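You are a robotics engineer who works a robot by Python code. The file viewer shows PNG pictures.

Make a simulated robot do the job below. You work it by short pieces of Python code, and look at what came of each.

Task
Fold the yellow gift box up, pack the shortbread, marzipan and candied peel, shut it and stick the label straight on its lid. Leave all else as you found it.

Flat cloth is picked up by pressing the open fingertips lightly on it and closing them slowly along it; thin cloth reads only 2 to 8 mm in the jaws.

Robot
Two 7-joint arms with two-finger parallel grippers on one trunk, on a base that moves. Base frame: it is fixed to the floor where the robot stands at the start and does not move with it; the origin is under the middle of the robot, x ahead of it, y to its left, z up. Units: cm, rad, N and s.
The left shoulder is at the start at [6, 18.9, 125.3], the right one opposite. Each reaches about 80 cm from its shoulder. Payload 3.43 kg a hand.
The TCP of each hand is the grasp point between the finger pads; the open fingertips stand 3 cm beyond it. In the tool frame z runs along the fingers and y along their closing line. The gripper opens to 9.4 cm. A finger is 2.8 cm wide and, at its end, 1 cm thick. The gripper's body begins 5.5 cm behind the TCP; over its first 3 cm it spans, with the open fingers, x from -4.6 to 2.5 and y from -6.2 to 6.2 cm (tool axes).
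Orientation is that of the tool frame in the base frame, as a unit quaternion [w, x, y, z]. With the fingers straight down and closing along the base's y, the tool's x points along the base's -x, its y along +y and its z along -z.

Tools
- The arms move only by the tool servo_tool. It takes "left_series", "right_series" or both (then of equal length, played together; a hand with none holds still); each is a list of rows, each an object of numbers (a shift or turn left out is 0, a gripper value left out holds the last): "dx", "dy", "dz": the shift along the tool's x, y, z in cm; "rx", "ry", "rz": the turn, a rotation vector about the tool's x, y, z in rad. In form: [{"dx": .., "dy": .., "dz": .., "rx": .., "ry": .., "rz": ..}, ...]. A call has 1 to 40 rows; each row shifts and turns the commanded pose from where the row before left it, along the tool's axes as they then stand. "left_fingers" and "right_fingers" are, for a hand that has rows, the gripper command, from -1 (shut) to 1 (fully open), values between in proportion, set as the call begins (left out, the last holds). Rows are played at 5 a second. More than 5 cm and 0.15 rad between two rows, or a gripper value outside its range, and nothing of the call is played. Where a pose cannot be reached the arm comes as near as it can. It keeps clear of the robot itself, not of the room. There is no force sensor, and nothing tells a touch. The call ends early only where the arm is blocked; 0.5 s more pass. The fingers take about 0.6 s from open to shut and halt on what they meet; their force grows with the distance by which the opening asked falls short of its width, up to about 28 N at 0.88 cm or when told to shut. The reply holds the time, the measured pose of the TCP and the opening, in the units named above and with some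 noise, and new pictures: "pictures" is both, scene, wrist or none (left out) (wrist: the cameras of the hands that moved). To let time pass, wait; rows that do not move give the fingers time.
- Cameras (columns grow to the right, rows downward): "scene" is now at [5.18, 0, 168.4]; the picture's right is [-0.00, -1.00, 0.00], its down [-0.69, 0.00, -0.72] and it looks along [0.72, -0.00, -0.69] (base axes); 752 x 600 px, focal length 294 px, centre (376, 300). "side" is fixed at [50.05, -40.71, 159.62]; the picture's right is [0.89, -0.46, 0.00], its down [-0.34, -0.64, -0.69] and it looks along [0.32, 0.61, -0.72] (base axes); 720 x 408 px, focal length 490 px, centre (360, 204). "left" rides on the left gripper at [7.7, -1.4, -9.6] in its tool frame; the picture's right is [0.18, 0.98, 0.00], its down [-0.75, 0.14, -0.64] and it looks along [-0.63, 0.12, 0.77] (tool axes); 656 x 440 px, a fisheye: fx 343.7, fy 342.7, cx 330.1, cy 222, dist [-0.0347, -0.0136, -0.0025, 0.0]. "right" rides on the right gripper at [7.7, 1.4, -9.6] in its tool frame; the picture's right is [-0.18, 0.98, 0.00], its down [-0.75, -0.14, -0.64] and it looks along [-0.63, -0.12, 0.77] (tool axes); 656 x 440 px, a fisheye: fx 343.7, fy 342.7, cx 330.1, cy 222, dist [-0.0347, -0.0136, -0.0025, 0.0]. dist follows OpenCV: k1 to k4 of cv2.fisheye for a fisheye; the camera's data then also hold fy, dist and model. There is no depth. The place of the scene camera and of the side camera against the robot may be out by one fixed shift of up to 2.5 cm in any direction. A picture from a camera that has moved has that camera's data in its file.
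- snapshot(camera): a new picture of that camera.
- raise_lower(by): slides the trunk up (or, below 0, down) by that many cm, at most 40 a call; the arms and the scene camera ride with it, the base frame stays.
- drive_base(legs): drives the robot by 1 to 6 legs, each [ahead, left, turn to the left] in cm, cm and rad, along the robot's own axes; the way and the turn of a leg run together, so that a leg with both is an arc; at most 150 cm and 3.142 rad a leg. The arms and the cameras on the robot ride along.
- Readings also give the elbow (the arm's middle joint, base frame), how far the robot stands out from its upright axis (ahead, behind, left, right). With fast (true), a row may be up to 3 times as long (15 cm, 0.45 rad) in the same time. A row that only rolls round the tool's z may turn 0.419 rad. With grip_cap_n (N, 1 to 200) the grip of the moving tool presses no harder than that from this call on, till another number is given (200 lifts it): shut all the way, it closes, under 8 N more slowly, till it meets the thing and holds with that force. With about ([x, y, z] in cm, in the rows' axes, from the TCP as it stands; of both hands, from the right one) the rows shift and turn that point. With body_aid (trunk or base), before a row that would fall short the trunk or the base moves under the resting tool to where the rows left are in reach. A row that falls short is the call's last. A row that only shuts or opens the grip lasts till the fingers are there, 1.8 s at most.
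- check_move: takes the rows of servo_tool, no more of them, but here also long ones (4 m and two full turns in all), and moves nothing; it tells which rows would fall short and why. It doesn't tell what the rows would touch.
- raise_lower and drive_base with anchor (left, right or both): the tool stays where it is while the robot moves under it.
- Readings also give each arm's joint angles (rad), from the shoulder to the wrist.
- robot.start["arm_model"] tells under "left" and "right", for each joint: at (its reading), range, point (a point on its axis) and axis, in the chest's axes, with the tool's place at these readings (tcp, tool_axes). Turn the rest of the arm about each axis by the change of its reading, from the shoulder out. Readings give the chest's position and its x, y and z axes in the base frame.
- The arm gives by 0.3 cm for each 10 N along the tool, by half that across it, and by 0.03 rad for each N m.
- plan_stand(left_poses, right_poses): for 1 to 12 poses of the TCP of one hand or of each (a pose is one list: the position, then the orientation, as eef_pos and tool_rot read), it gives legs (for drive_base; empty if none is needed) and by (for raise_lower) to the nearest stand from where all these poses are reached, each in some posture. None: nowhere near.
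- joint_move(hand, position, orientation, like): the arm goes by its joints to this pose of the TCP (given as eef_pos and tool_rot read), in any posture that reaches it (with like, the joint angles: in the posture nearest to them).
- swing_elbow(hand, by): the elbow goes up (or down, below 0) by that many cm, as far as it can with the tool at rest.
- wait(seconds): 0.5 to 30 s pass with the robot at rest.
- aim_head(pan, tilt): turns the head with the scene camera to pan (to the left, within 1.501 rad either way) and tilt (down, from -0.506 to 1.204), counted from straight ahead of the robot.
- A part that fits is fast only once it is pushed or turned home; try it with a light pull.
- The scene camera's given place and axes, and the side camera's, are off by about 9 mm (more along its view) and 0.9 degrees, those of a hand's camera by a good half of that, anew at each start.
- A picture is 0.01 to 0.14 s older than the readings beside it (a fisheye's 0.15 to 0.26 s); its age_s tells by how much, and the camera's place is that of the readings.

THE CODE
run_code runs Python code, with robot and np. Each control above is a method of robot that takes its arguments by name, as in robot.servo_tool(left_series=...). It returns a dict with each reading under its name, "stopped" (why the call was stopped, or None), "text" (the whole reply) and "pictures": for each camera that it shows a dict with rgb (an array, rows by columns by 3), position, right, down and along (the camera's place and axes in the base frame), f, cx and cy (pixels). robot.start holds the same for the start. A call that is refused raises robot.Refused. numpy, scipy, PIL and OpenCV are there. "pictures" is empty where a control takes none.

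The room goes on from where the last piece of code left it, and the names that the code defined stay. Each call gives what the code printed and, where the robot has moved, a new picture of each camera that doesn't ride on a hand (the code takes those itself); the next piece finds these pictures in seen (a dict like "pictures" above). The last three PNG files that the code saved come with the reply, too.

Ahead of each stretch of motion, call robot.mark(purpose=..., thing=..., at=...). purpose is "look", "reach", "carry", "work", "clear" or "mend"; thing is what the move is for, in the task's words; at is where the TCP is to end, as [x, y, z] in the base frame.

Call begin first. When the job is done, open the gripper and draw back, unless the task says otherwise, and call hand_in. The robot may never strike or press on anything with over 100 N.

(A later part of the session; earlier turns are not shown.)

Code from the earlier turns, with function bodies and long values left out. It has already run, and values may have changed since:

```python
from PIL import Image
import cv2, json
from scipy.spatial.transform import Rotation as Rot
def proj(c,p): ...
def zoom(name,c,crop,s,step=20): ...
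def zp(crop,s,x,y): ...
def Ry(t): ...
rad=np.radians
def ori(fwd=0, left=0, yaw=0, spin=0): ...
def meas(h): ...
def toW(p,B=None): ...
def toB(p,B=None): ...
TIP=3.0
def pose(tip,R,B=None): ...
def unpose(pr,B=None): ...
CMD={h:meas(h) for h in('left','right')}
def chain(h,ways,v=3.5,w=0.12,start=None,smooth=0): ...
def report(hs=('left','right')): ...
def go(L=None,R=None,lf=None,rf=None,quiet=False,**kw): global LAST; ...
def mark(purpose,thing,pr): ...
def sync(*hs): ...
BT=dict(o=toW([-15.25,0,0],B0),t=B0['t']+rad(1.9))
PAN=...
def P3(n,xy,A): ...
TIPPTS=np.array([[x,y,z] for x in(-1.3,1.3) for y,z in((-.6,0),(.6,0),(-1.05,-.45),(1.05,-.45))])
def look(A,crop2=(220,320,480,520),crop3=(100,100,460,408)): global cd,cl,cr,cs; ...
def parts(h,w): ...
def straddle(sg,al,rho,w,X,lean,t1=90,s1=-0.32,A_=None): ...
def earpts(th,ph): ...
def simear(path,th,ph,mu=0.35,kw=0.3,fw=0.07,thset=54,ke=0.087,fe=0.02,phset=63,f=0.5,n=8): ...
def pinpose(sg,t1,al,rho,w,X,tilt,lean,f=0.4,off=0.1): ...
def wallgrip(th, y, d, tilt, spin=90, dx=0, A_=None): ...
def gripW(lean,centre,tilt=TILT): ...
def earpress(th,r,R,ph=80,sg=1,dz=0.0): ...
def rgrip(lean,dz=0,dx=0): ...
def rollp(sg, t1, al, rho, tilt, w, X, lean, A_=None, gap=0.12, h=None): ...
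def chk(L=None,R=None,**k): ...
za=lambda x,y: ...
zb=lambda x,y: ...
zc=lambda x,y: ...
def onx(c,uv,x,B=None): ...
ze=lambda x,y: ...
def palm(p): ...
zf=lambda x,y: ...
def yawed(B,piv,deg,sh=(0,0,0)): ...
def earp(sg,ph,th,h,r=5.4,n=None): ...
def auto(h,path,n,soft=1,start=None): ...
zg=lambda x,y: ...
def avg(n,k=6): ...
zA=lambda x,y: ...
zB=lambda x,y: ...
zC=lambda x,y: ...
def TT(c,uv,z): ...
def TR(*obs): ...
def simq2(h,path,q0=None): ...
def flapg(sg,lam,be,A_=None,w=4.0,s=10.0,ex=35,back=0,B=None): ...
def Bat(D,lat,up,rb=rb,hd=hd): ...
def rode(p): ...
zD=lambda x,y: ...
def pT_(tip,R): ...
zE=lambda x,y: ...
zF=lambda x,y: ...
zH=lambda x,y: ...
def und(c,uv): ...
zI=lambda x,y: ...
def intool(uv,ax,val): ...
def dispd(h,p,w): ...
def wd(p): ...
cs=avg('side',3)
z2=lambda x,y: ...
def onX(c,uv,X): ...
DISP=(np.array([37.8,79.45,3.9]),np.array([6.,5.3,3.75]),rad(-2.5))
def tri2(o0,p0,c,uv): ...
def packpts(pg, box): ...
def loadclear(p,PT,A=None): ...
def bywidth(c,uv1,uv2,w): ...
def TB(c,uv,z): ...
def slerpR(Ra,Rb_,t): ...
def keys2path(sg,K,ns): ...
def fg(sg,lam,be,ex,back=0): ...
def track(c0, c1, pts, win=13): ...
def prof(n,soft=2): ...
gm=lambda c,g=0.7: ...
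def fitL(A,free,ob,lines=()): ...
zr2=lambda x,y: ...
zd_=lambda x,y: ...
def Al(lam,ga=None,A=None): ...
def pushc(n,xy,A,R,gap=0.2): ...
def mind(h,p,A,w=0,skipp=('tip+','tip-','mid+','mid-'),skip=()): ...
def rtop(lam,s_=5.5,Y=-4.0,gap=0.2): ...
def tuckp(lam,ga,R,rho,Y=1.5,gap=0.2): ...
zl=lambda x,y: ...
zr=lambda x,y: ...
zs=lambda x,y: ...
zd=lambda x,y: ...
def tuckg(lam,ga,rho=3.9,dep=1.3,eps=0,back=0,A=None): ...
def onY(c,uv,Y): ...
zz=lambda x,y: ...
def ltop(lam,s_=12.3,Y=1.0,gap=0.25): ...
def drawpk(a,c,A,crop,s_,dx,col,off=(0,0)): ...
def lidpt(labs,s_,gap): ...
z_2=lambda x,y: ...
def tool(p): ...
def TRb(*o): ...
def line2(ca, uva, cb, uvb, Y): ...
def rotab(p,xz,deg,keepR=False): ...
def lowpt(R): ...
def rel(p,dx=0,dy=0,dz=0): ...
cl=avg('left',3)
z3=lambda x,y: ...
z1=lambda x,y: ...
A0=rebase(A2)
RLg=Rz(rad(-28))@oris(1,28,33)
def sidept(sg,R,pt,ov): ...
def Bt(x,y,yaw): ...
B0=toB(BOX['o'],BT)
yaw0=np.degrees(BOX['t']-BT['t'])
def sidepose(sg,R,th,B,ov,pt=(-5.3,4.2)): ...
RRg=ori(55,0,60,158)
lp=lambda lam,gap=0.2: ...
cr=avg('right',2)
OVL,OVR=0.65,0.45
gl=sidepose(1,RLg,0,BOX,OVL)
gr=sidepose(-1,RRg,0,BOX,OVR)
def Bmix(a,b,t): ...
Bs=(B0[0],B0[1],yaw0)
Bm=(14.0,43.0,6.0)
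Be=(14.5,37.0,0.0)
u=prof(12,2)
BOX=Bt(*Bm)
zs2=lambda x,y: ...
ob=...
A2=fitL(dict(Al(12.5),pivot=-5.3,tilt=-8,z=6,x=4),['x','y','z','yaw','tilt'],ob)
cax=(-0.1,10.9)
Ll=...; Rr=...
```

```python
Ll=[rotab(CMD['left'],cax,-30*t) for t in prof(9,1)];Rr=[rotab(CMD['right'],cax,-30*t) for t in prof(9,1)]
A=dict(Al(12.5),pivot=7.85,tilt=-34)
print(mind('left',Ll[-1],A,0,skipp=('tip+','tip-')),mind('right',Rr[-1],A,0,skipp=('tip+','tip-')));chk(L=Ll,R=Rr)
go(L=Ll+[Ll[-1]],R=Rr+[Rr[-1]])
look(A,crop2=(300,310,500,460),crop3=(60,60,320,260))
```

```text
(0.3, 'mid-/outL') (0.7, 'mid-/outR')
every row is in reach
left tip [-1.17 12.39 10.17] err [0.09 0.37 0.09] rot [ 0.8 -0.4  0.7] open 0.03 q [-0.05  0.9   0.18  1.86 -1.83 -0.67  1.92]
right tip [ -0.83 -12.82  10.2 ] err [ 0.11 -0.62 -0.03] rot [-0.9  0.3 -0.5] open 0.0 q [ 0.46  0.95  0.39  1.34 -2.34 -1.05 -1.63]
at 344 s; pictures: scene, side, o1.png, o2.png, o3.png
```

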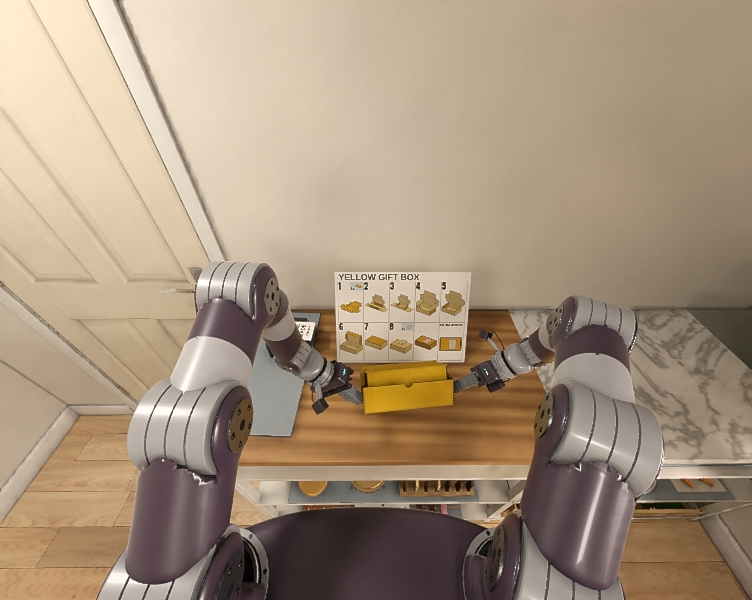

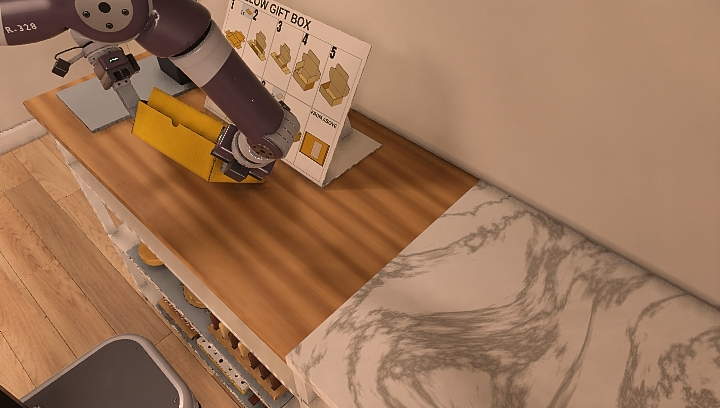

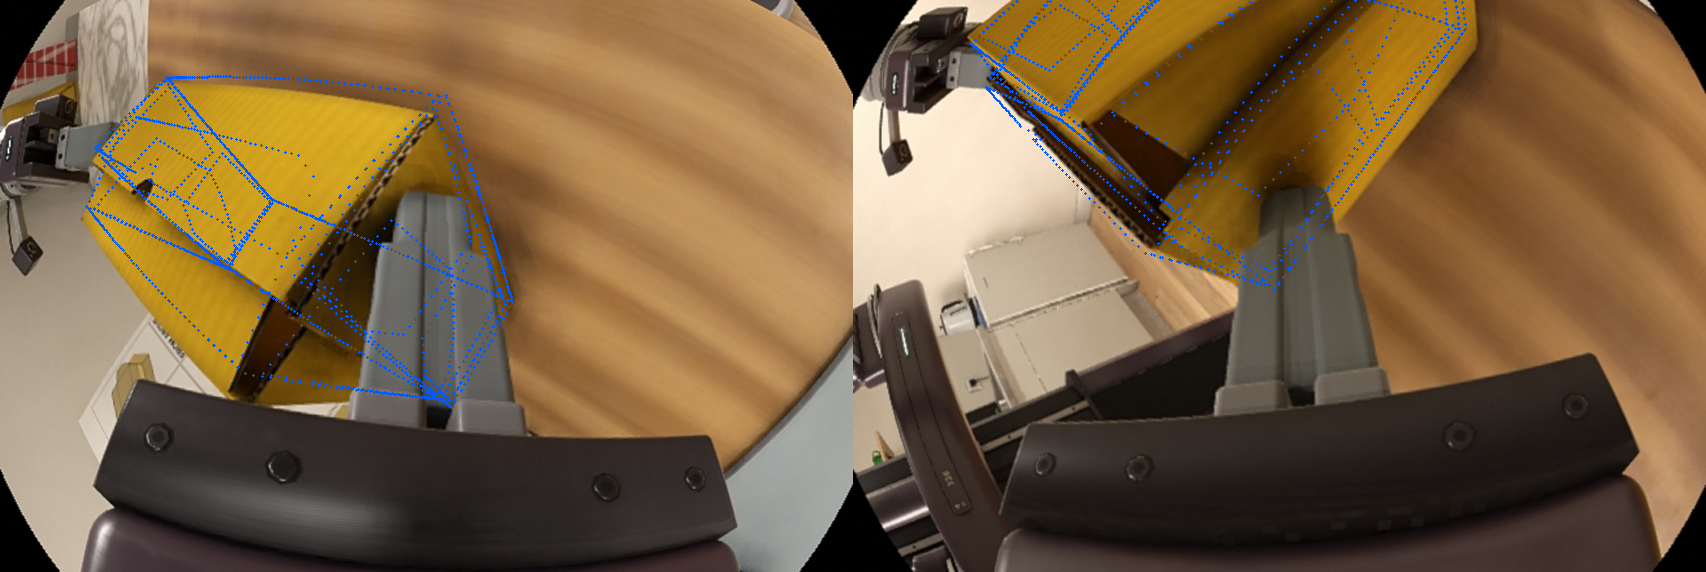

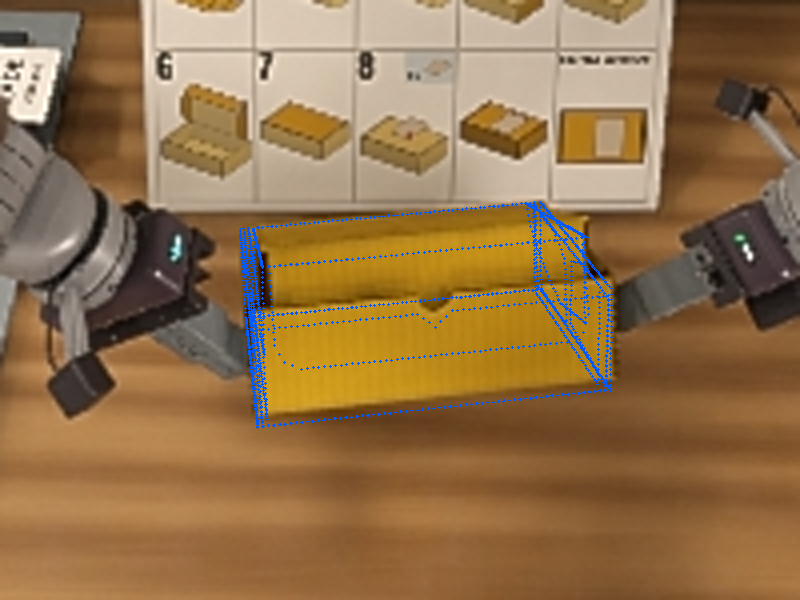

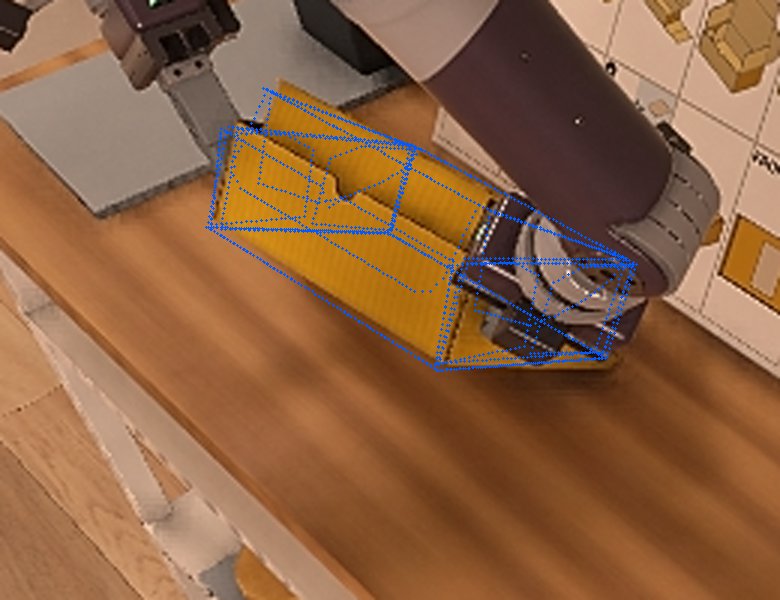

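```python
def sideco(sg,R,th,B,ov,rot,pt=(-5.3,4.2)):
    c=np.array([7.85,-0.3]);v=np.array(pt)-c;a=rad(th);p=c+np.array([v[0]*np.cos(a)+v[1]*np.sin(a),-v[0]*np.sin(a)+v[1]*np.cos(a)])
    t=sidept(sg,R,p,ov);cc=np.array([p[0],0,p[1]]);M=Ry(rad(rot))
    return pose(cc+M@(t-cc),M@R,B)
print(unpose(sideco(1,RLg,36,BOX,OVL,30))[0],unpose(CMD['left'])[0])
u=prof(14,2)
def pth(sg,R,ov): return [sideco(sg,R,36*(1-t)-0.5*t,Bmix(Bm,Be,1-(1-t)**1.6),ov,30-35*t) for t in u]
Ll=pth(1,RLg,OVL);Rr=pth(-1,RRg,OVR);chk(L=Ll,R=Rr)
mark('carry','gift box',Ll[-1])
go(L=Ll,R=Rr,quiet=True)
BOX=Bt(*Be);report()
look(Al(12.5),crop2=(330,330,530,480),crop3=(100,80,360,280))
```

```text
[-1.34572578 12.01543405 10.08818898] [-1.25491627 12.01543405 10.08718958]
every row is in reach
left tip [-5.93 12.57  2.73] err [-0.17  0.56  0.14] rot [0.8 0.1 1.1] open 0.03 q [-0.32  0.86  0.75  1.73 -0.58 -0.92  0.5 ]
right tip [ -5.39 -12.71   3.03] err [ 0.19 -0.51  0.14] rot [-0.6 -0.1 -0.6] open 0.0 q [ 0.84  1.02  0.72  1.29 -1.89 -1.03 -2.74]
at 347 s; pictures: scene, side, o1.png, o2.png, o3.png
```

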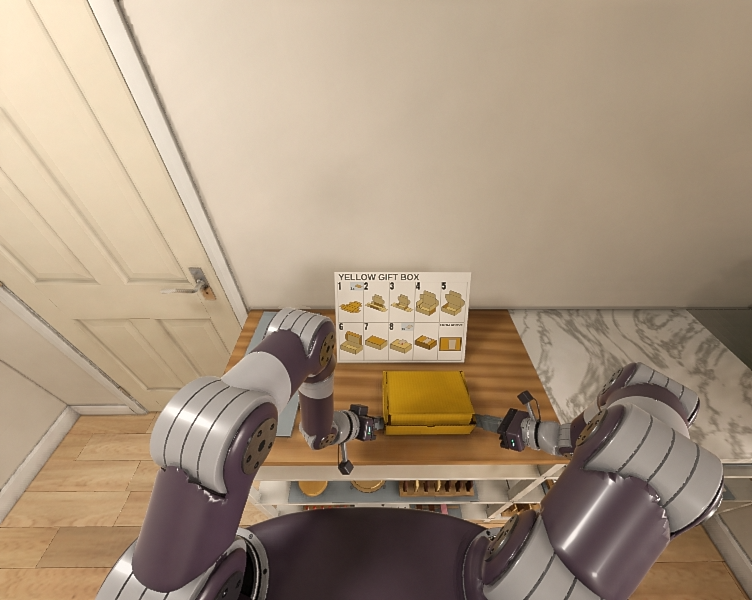

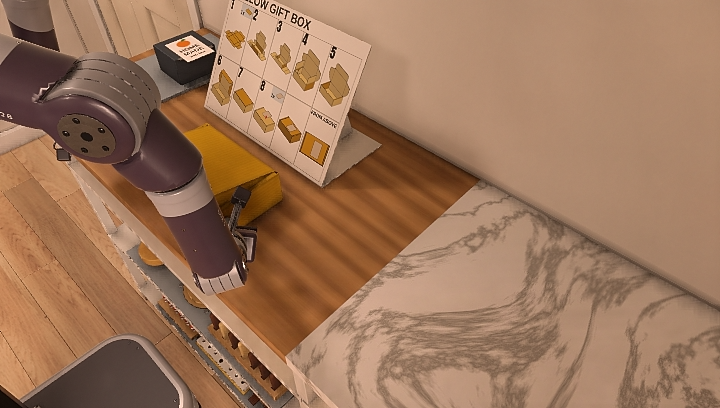

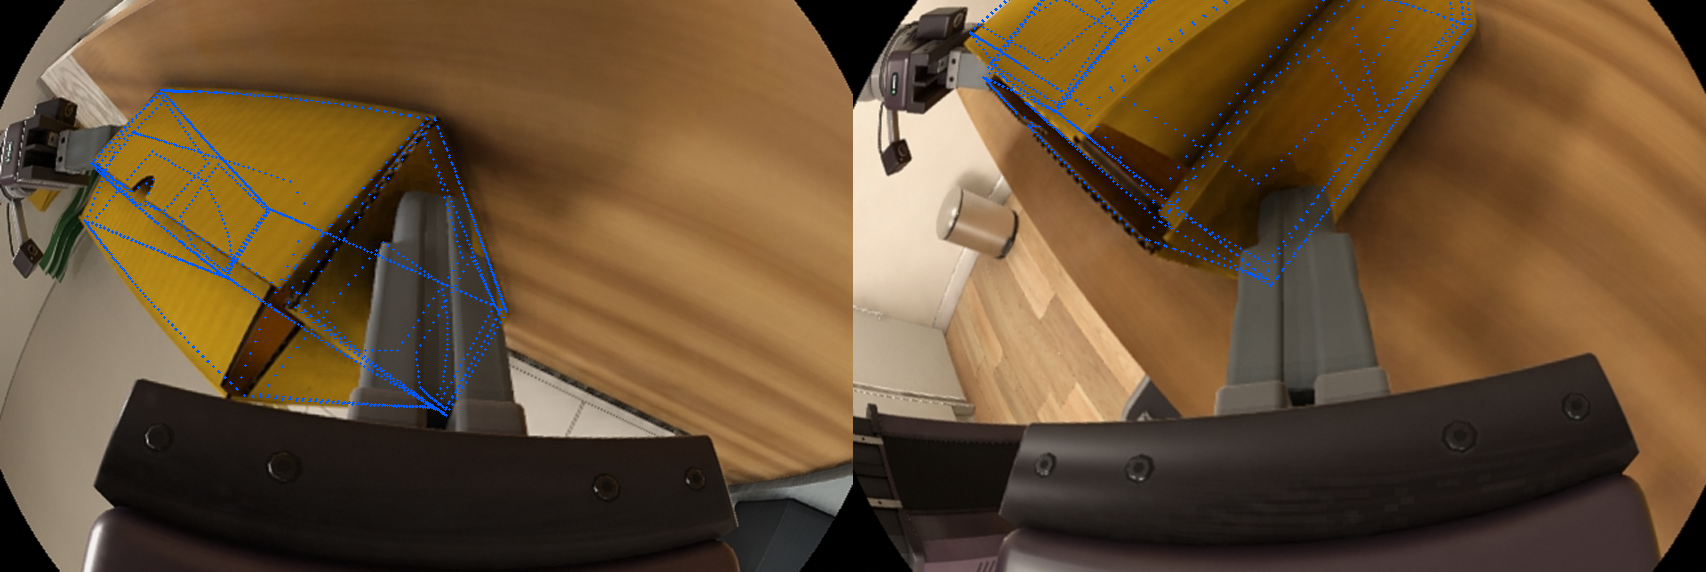

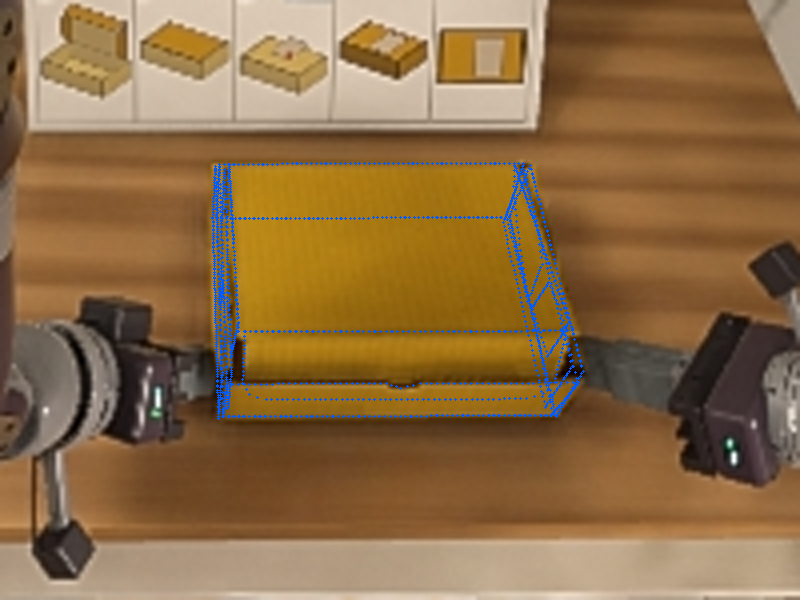

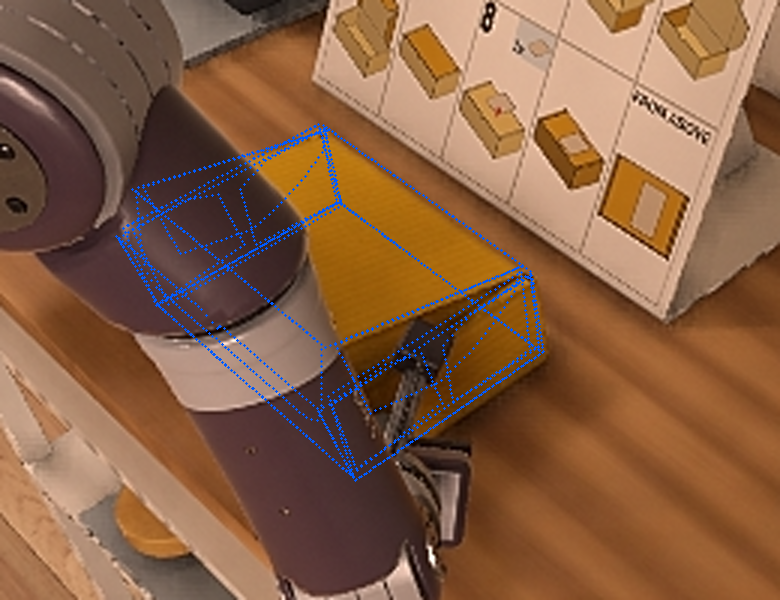

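```python
RRp=ori(32,0,62,158)
def rpress(X,Y,z,R=None):
    R=RRp if R is None else R;return pose(np.array([X,Y,z])-lowpt(R),R)
tl,Rl=unpose(CMD['left']);tr_,Rr_=unpose(CMD['right'])
Ll=[pose(tl+[0,0.5,0],Rl),pose(tl+[0,1.3,0.1],Rl),pose(tl+[0,2.2,0.4],Rl)]
R1=[pose(tr_+[0,-0.5,0],Rr_),pose(tr_+[0,-1.3,0.2],Rr_)]
w=[pose((-5.3,-14.8,8),slerpR(Rr_,RRp,0.3)),pose((-5,-11,12.6),slerpR(Rr_,RRp,0.7)),rpress(-4.7,-2,12.2),rpress(-4.7,-0.5,10.6)]
R2=auto('right',chain('right',w,start=R1[-1],v=1.5,smooth=1),9,0,start=R1[-1])
R3=[rpress(X,-0.5,z) for X,z in ((-4.8,9.7),(-4.9,8.8),(-5.0,8.0),(-5.0,7.4),(-5.0,7.0))]
print([mind('right',p,Al(12.5),0,skipp=()) for p in R1+R2]);Q,e,dq=simq2('right',R1+R2+R3);print(e,dq,Q[-1].round(2),Q[:,6].min());chk(L=Ll,R=R1+R2+R3)
mark('clear','gift box',Ll[-1])
go(L=Ll,R=R1+R2[:1],quiet=True)
mark('work','lid of the gift box',R3[-1])
go(R=R2[1:]+R3)
look(Al(0.5,82),crop2=(330,330,530,480),crop3=(100,80,360,280))
```

```text
[(0.1, 'tip-/outR'), (0.9, 'tip-/outR'), (1.4, 'tip-/outR'), (2.5, 'tip-/outR'), (1.7, 'tip-/lid'), (1.7, 'tip-/lid'), (2.0, 'tip+/lid'), (2.2, 'tip+/lid'), (2.4, 'tip+/lid'), (1.8, 'tip+/lid'), (0.9, 'tip+/lid')]
0.0 0.13 [ 0.23  0.48  0.89  1.65 -1.51 -0.54 -2.54] -2.7252637363061125
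every row is in reach
left tip [-5.69 14.36  3.02] err [0.07 0.15 0.03] rot [ 0.1 -0.   0.3] open 0.03 q [-0.24  0.85  0.75  1.74 -0.66 -0.93  0.48]
right tip [-4.45  0.7   7.68] err [ 0.04  0.1  -0.08] rot [-0.  -0.  -0.1] open 0.0 q [ 0.23  0.46  0.93  1.64 -1.51 -0.54 -2.54]
at 351 s; pictures: scene, side, o1.png, o2.png, o3.png
```

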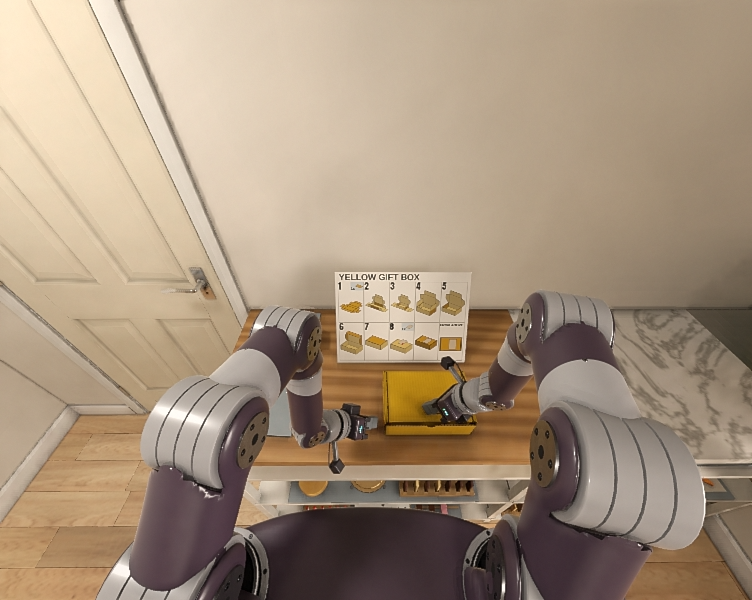

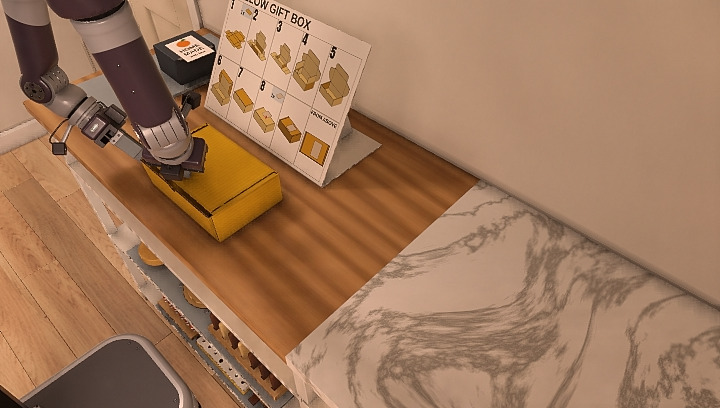

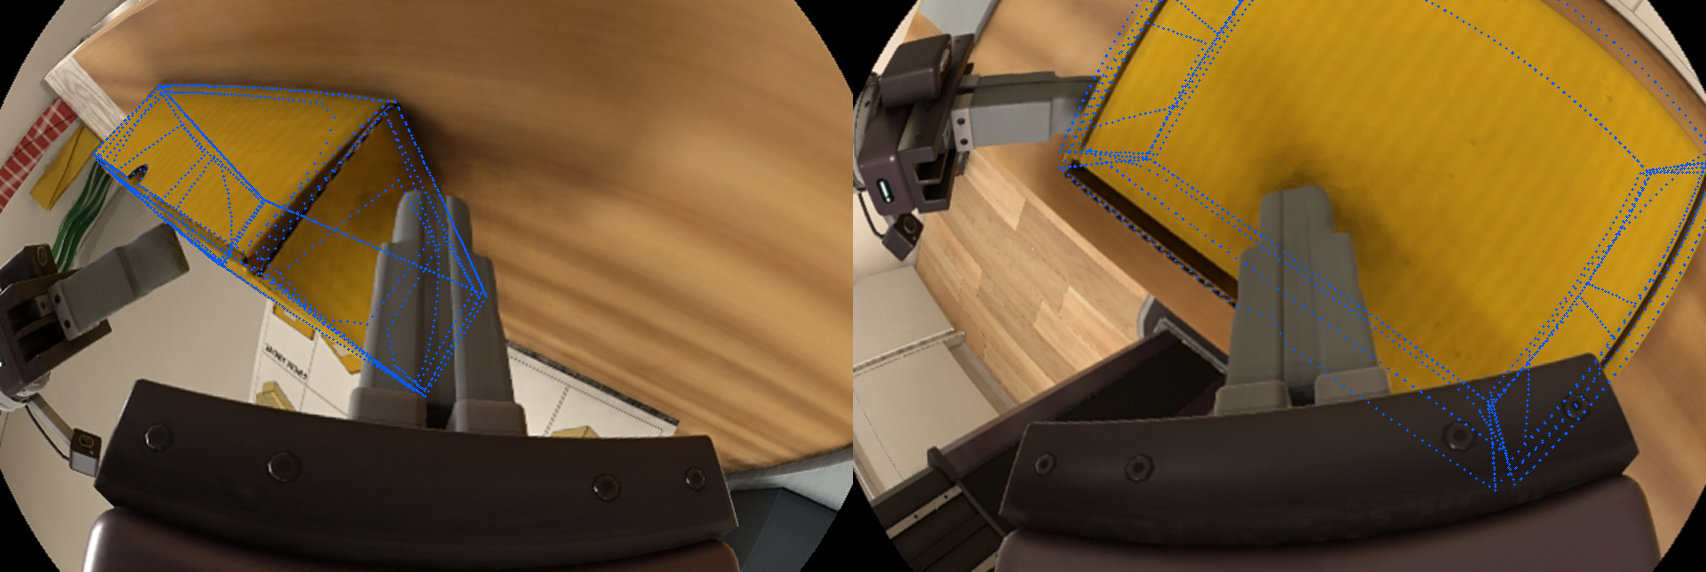

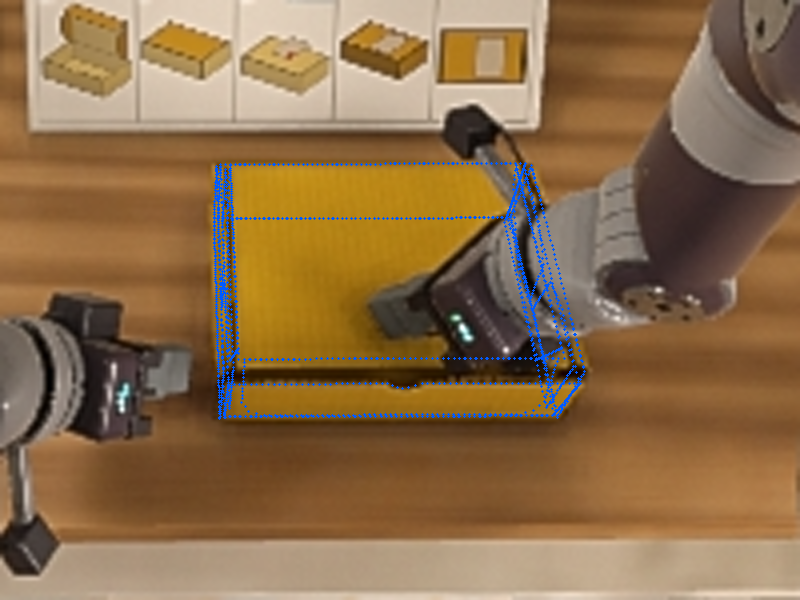

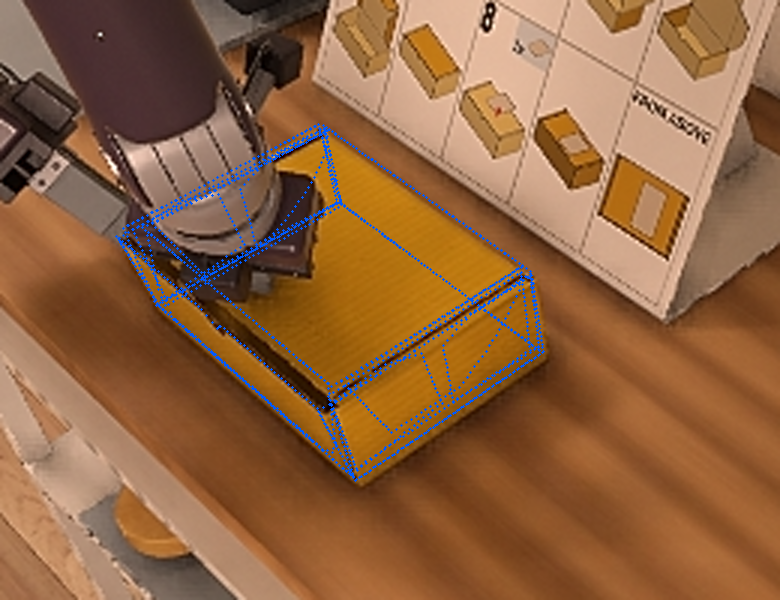

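```python
import inspect
cs=avg('scene',4);cd=avg('side',4);cl=avg('left',3);cr=avg('right',3)
zoom('f1.png',cs,(130,200,620,560),2.4)
zoom('f2.png',cd,(0,0,720,408),1.8,40)
Image.fromarray(np.hstack([cl['rgb'],cr['rgb']]).astype(np.uint8)).save('f3.png')
print(DISP,TIP,BOX,BT)
```

```text
(array([37.8 , 79.45,  3.9 ]), array([6.  , 5.3 , 3.75]), np.float64(-0.04363323129985824)) 3.0 {'o': array([57.07936444, 35.29788017, 88.46      ]), 't': np.float64(0.34006860631365643)} {'o': array([55.75116907, -4.41969651, 88.46      ]), 't': np.float64(0.34006860631365643)}
at 351 s; pictures: f1.png, f2.png, f3.png
```

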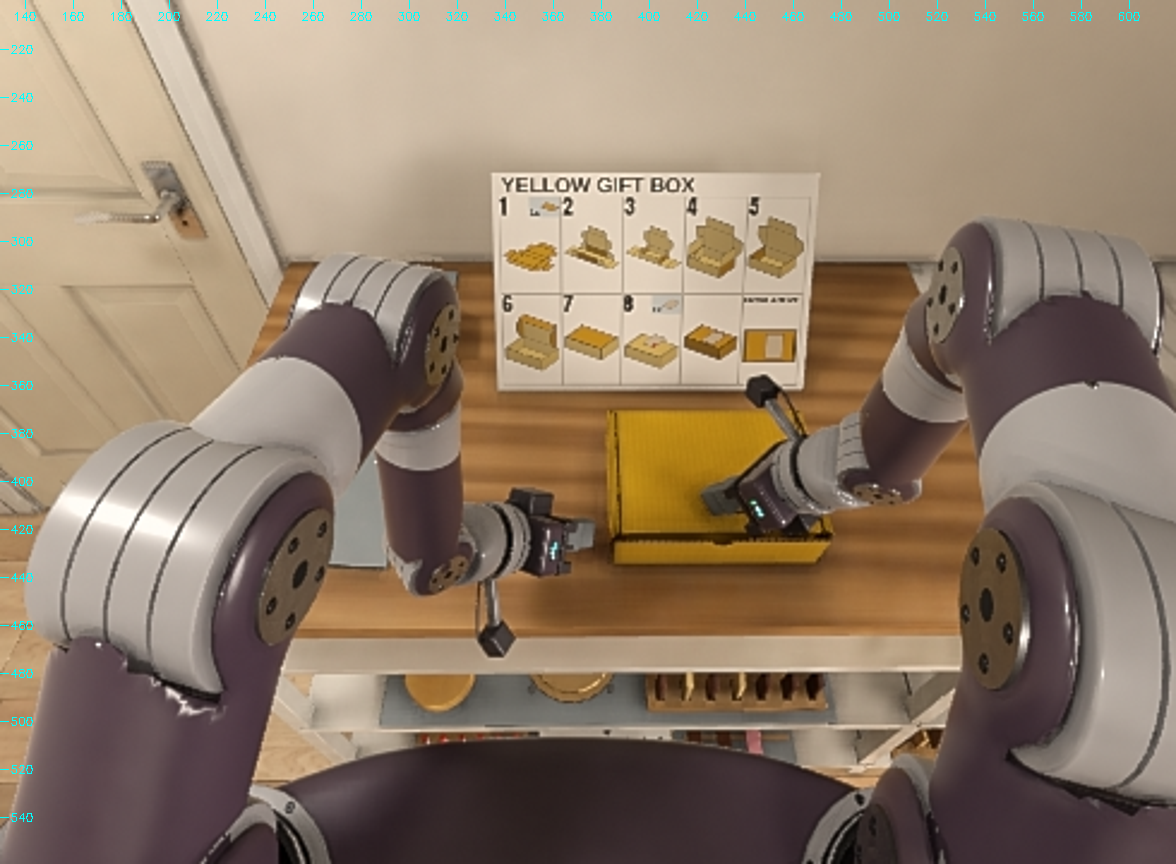

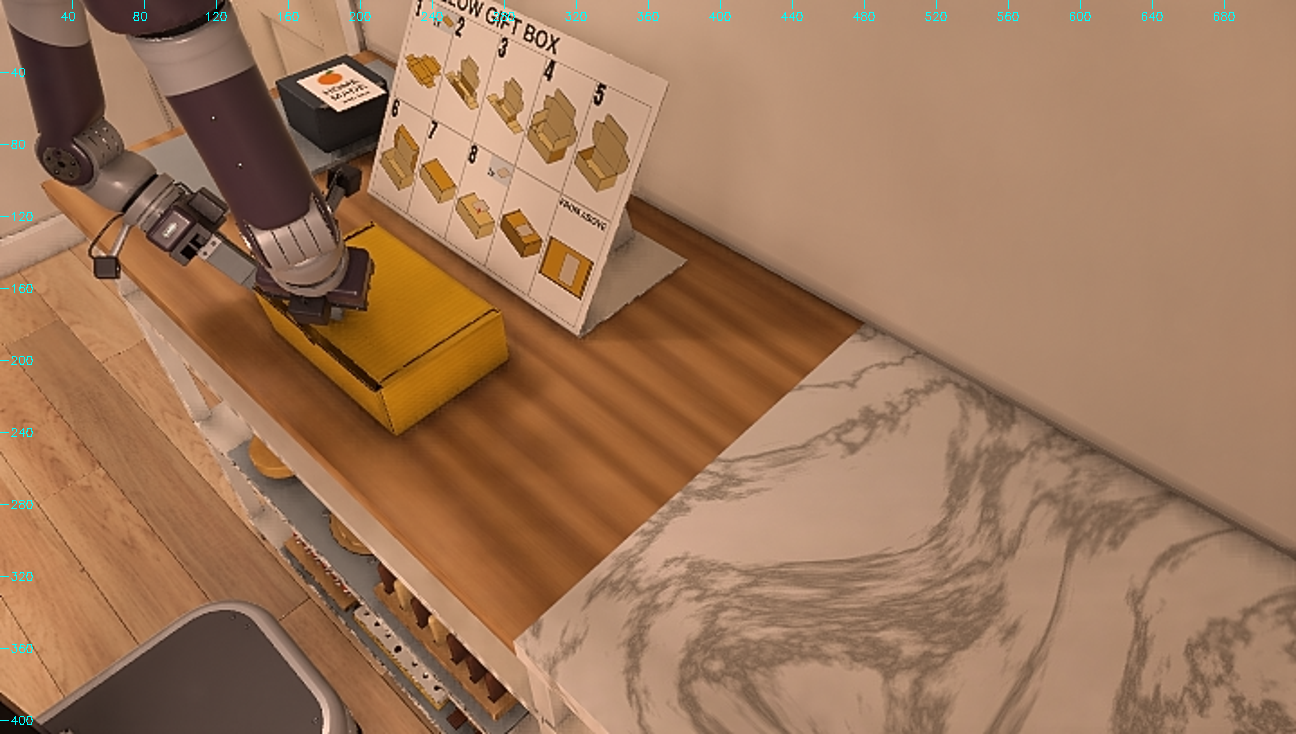

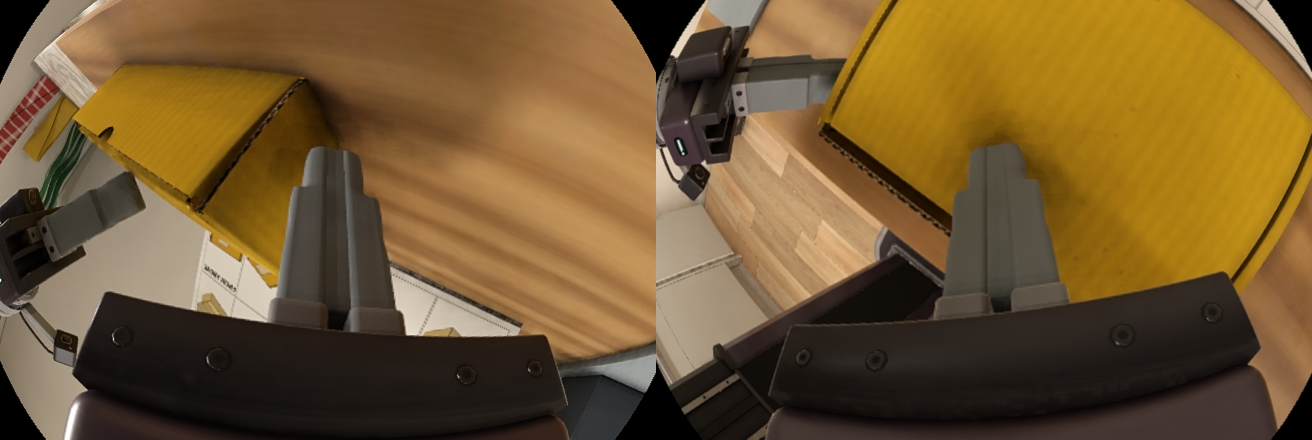

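```python
zoom('f1.png',gm(cl,0.7),(50,40,360,300),4)
zoom('f2.png',gm(cd,0.7),(130,110,300,250),7,10)
zoom('f3.png',cd,(145,20,235,95),12,10)
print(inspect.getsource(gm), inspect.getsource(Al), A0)
```

```text
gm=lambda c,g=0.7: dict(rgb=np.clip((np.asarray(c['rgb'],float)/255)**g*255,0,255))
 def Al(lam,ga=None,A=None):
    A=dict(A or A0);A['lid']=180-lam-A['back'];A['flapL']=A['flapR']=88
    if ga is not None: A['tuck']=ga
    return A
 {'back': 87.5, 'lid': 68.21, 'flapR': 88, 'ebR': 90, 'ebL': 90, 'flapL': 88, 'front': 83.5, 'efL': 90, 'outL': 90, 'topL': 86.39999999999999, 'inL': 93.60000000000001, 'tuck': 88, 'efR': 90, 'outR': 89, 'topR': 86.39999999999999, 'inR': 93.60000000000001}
at 351 s; pictures: f1.png, f2.png, f3.png
```

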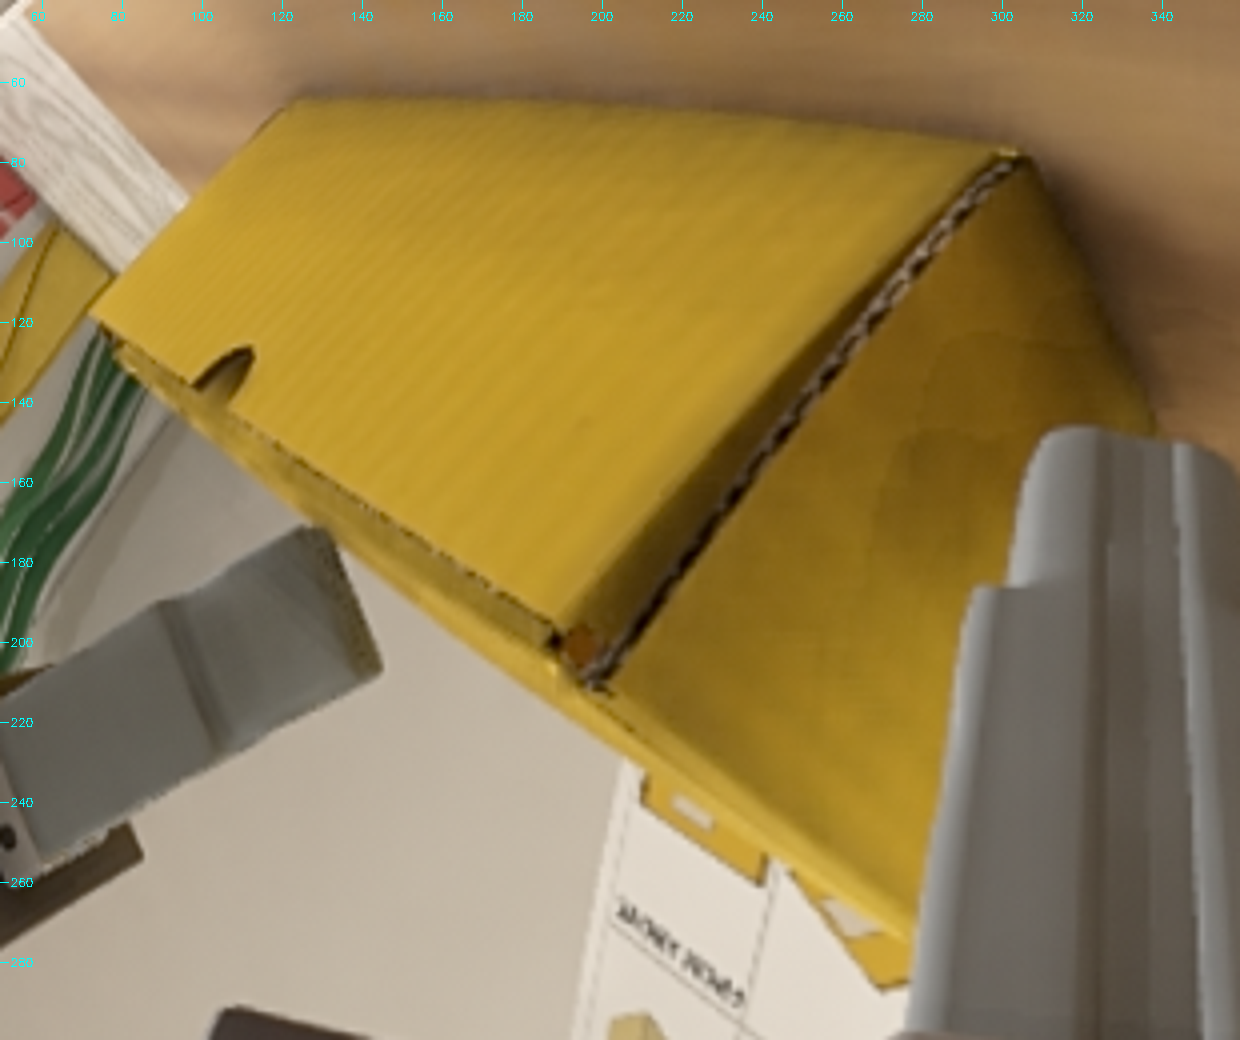

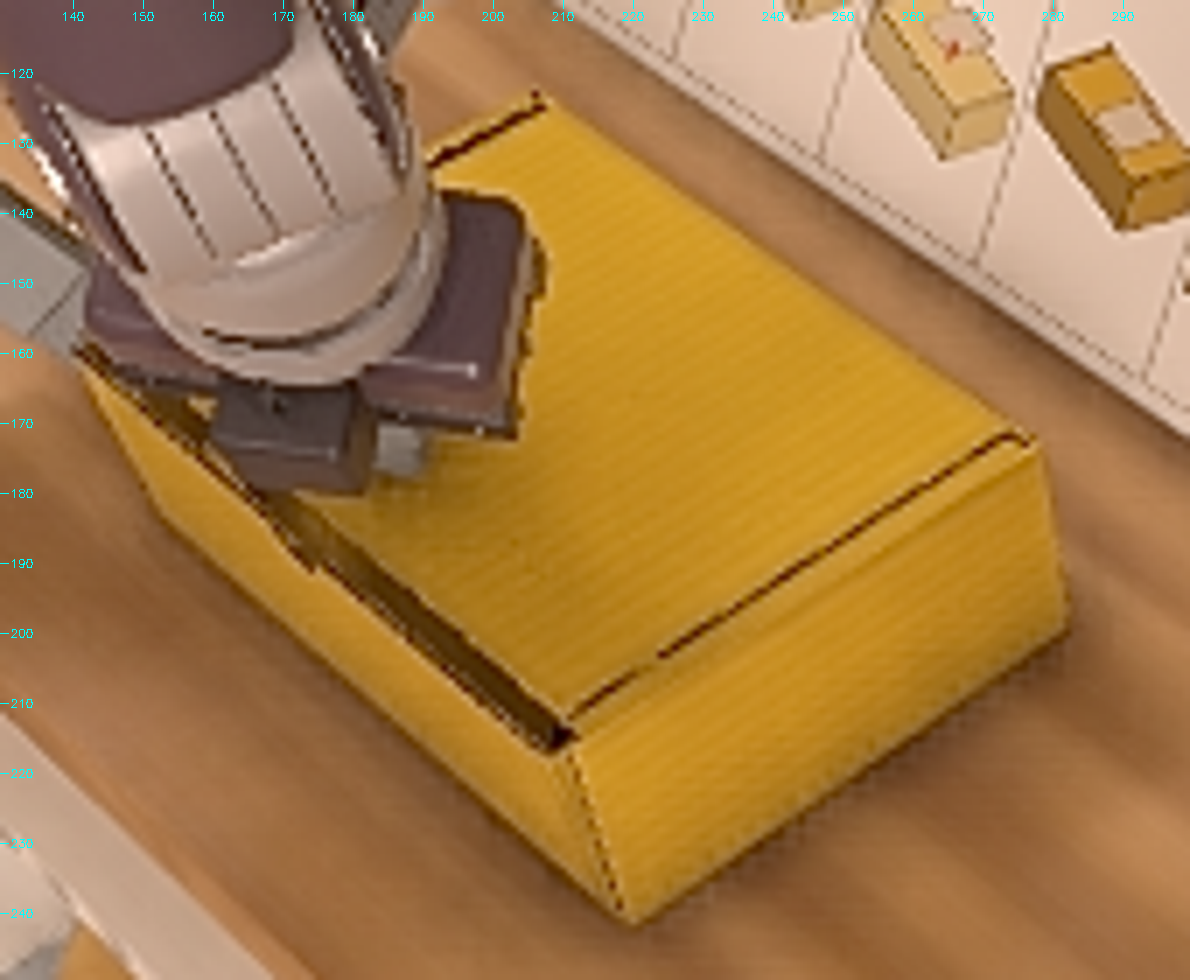

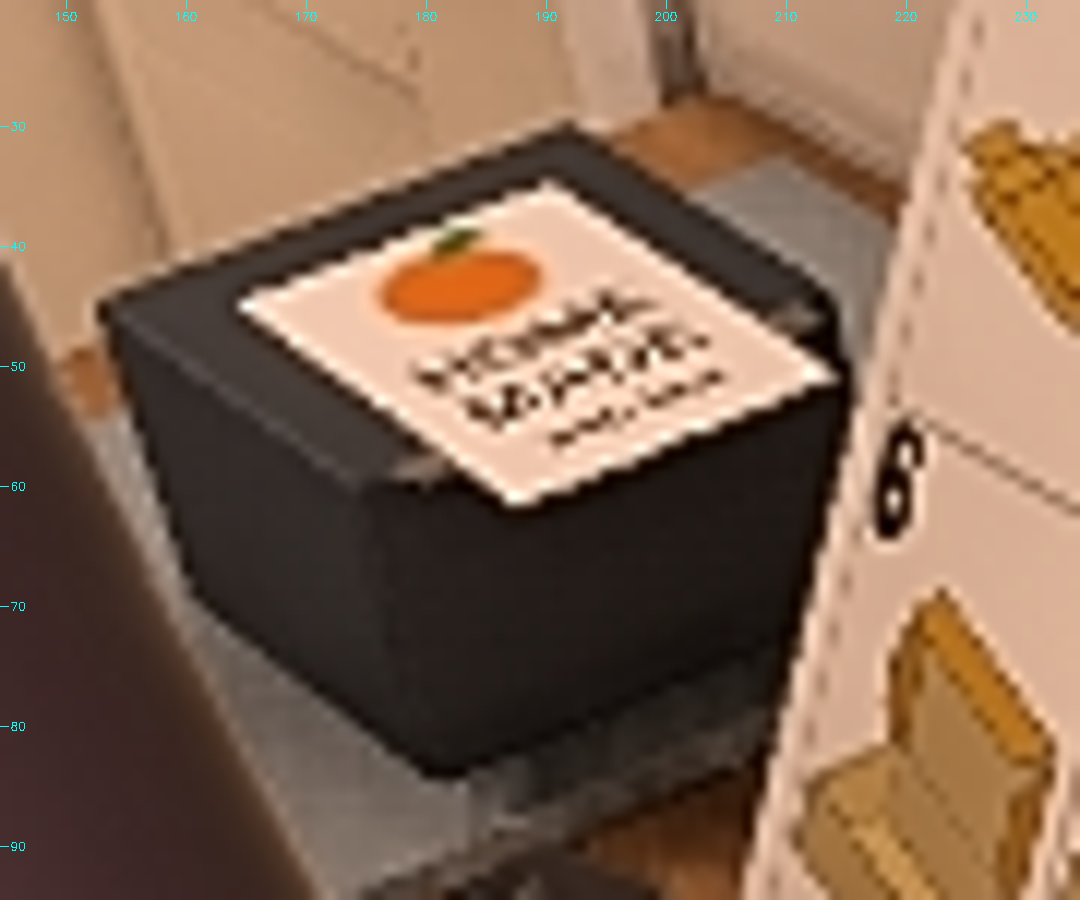

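```python
print('Lcam',toB(np.array(cl['position'])).round(1))
print(PAN['efL'],PAN['front'],PAN['lid'],PAN['tuck'],PAN['flapL'])
def RH(h,inc=0,labyaw=None):
    # horizontal tool, heading h; tool y up, tool x to the left; inc: label far end down about the label's short axis
    z=np.array([np.cos(rad(h)),np.sin(rad(h)),0]);x=np.array([-z[1],z[0],0]);R=np.c_[x,np.cross(z,x),z]
    la=rad(h+45 if labyaw is None else labyaw);ax=np.array([-np.sin(la),np.cos(la),0])
    return Rot.from_rotvec(ax*rad(inc)).as_matrix()@R
sync('left')
G0=pT_(np.array([34.9,73.1,8.1]),RH(45))
PRE=pT_(np.array([30.9,69.1,10.1]),RH(45))
mid=pT_(np.array([20,58,13]),slerpR(unpose(CMD['left'])[1],RH(45),0.5))
path=chain('left',[mid,PRE,G0],v=2,w=0.08)
Q,e_,dq=simq2('left',path);print(len(path),e_,dq);print(Q[::3].round(2),Q[-1].round(2))
F0=pose(np.array([-4.1,0.2,9.5]),RH(-45,12))
up=pT_(np.array([30,68,16]),RH(40))
path2=chain('left',[up,pose(np.array([-2,10,16]),RH(-20,5)),F0],v=2,w=0.08,start=G0)
Q2,e_,dq=simq2('left',path2,Q[-1]);print(len(path2),e_,dq);print(Q2[::3].round(2),Q2[-1].round(2))
print(parts('left',0))
# rectified card
def rect(c,o,eu,ev,W,H,s):
    uu,vv=np.meshgrid(np.arange(int(W*s))/s,np.arange(int(H*s))/s)
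    Pw=toW((o+uu[...,None]*eu+vv[...,None]*ev).reshape(-1,3),BT);m=proj(c,Pw).reshape(uu.shape+(2,)).astype(np.float32)
    return cv2.remap(np.asarray(c['rgb'],np.float32),m[...,0],m[...,1],cv2.INTER_CUBIC).clip(0,255).astype(np.uint8)
ev=-np.array([0.55,0,1])/np.hypot(0.55,1)
cs=avg('scene',8);cd=avg('side',8)
a=rect(cs,np.array([30+0.55*13,47,13]),np.array([0,-1,0]),ev,28,15,45);b=rect(cd,np.array([30+0.55*13,47,13]),np.array([0,-1,0]),ev,28,15,45)
Image.fromarray(np.vstack([a,b])).save('f1.png')
```

```text
Lcam [-16.4  21.6   7.8]
('front', ('y', 11.3), [(-7.9, 11.3), (-7.9, 18.55), (-12.9, 18.55), (-14.1, 16.2), (-14.4, 11.3)]) ('base', ('x', -7.6), [(-7.6, -11.3), (-14.65, -11.3), (-14.65, -1.1), (-13.6, 0), (-14.65, 1.1), (-14.65, 11.3), (-7.6, 11.3)]) ('back', ('x', 14.65), [(14.65, -10.6), (29.4, -10.6), (29.4, 10.6), (14.65, 10.6)]) ('lid', ('x', 29.4), [(29.4, -10.2), (34.3, -10.2), (35.4, -9.7), (35.9, -8.6), (35.9, 8.6), (35.4, 9.7), (34.3, 10.2), (29.4, 10.2)]) ('lid', ('y', 10.6), [(14.8, 10.6), (15.3, 12.3), (17, 14.1), (19, 15.6), (21.2, 16.8), (26.6, 16.8), (28.7, 10.7)])
29 0.0 0.18
[[-0.26  0.8   0.74  1.77 -0.58 -0.86  0.44]
 [-0.35  0.67  0.71  1.81 -0.28 -0.67  0.21]
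 [-0.44  0.62  0.64  1.83  0.17 -0.53 -0.19]
 [-0.51  0.68  0.48  1.86  0.7  -0.53 -0.71]
 [-0.56  0.76  0.33  1.85  1.11 -0.65 -1.14]
 [-0.57  0.92  0.29  1.74  1.26 -0.84 -1.36]
 [-0.56  1.09  0.25  1.59  1.33 -1.04 -1.52]
 [-0.53  1.28  0.21  1.41  1.34 -1.23 -1.67]
 [-0.47  1.51  0.14  1.18  1.29 -1.41 -1.83]
 [-0.37  1.7   0.06  0.96  1.2  -1.41 -1.96]] [-0.33  1.76  0.03  0.88  1.17 -1.37 -2.  ]
26 0.0 0.11
[[-0.35  1.67  0.07  0.99  1.17 -1.4  -1.95]
 [-0.42  1.45  0.16  1.24  1.17 -1.45 -1.84]
 [-0.49  1.29  0.23  1.45  1.13 -1.49 -1.72]
 [-0.58  1.19  0.33  1.63  0.99 -1.55 -1.55]
 [-0.67  1.13  0.41  1.76  0.85 -1.64 -1.43]
 [-0.74  1.1   0.48  1.85  0.71 -1.74 -1.35]
 [-0.8   1.08  0.52  1.91  0.56 -1.83 -1.32]
 [-0.8   1.13  0.52  1.87  0.32 -1.83 -1.37]
 [-0.76  1.22  0.47  1.77  0.05 -1.75 -1.42]] [-0.75  1.25  0.45  1.72 -0.04 -1.71 -1.43]
{'tip+': (array([0. , 0.5, 1.8]), array([1.32, 0.5 , 1.1 ])), 'mid+': (array([ 0.   ,  0.825, -1.65 ]), array([1.4  , 0.825, 2.35 ])), 'root+': (array([ 0.  ,  1.05, -4.75]), array([1.6 , 1.05, 0.75])), 'tip-': (array([ 0. , -0.5,  1.8]), array([1.32, 0.5 , 1.1 ])), 'mid-': (array([ 0.   , -0.825, -1.65 ]), array([1.4  , 0.825, 2.35 ])), 'root-': (array([ 0.  , -1.05, -4.75]), array([1.6 , 1.05, 0.75])), 'body': (array([ 0,  0, -7]), array([2.55, 5.4 , 1.5 ])), 'house': (array([ 0. ,  0. , -9.7]), array([2.7, 5.2, 1.3])), 'wrist': (array([  0. ,   0. , -17.5]), array([3.9, 3.9, 6.5])), 'cam': (array([  8.3,  -1.4, -10.5]), array([2.2, 2.1, 2.2])), 'brk': (array([  6. ,  -0.7, -13.5]), array([2.5, 1. , 1.5])), 'blk': (array([-3.5 ,  0.  , -7.65]), array([1.1, 2.3, 1.9]))}
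at 351 s; pictures: f1.png
```

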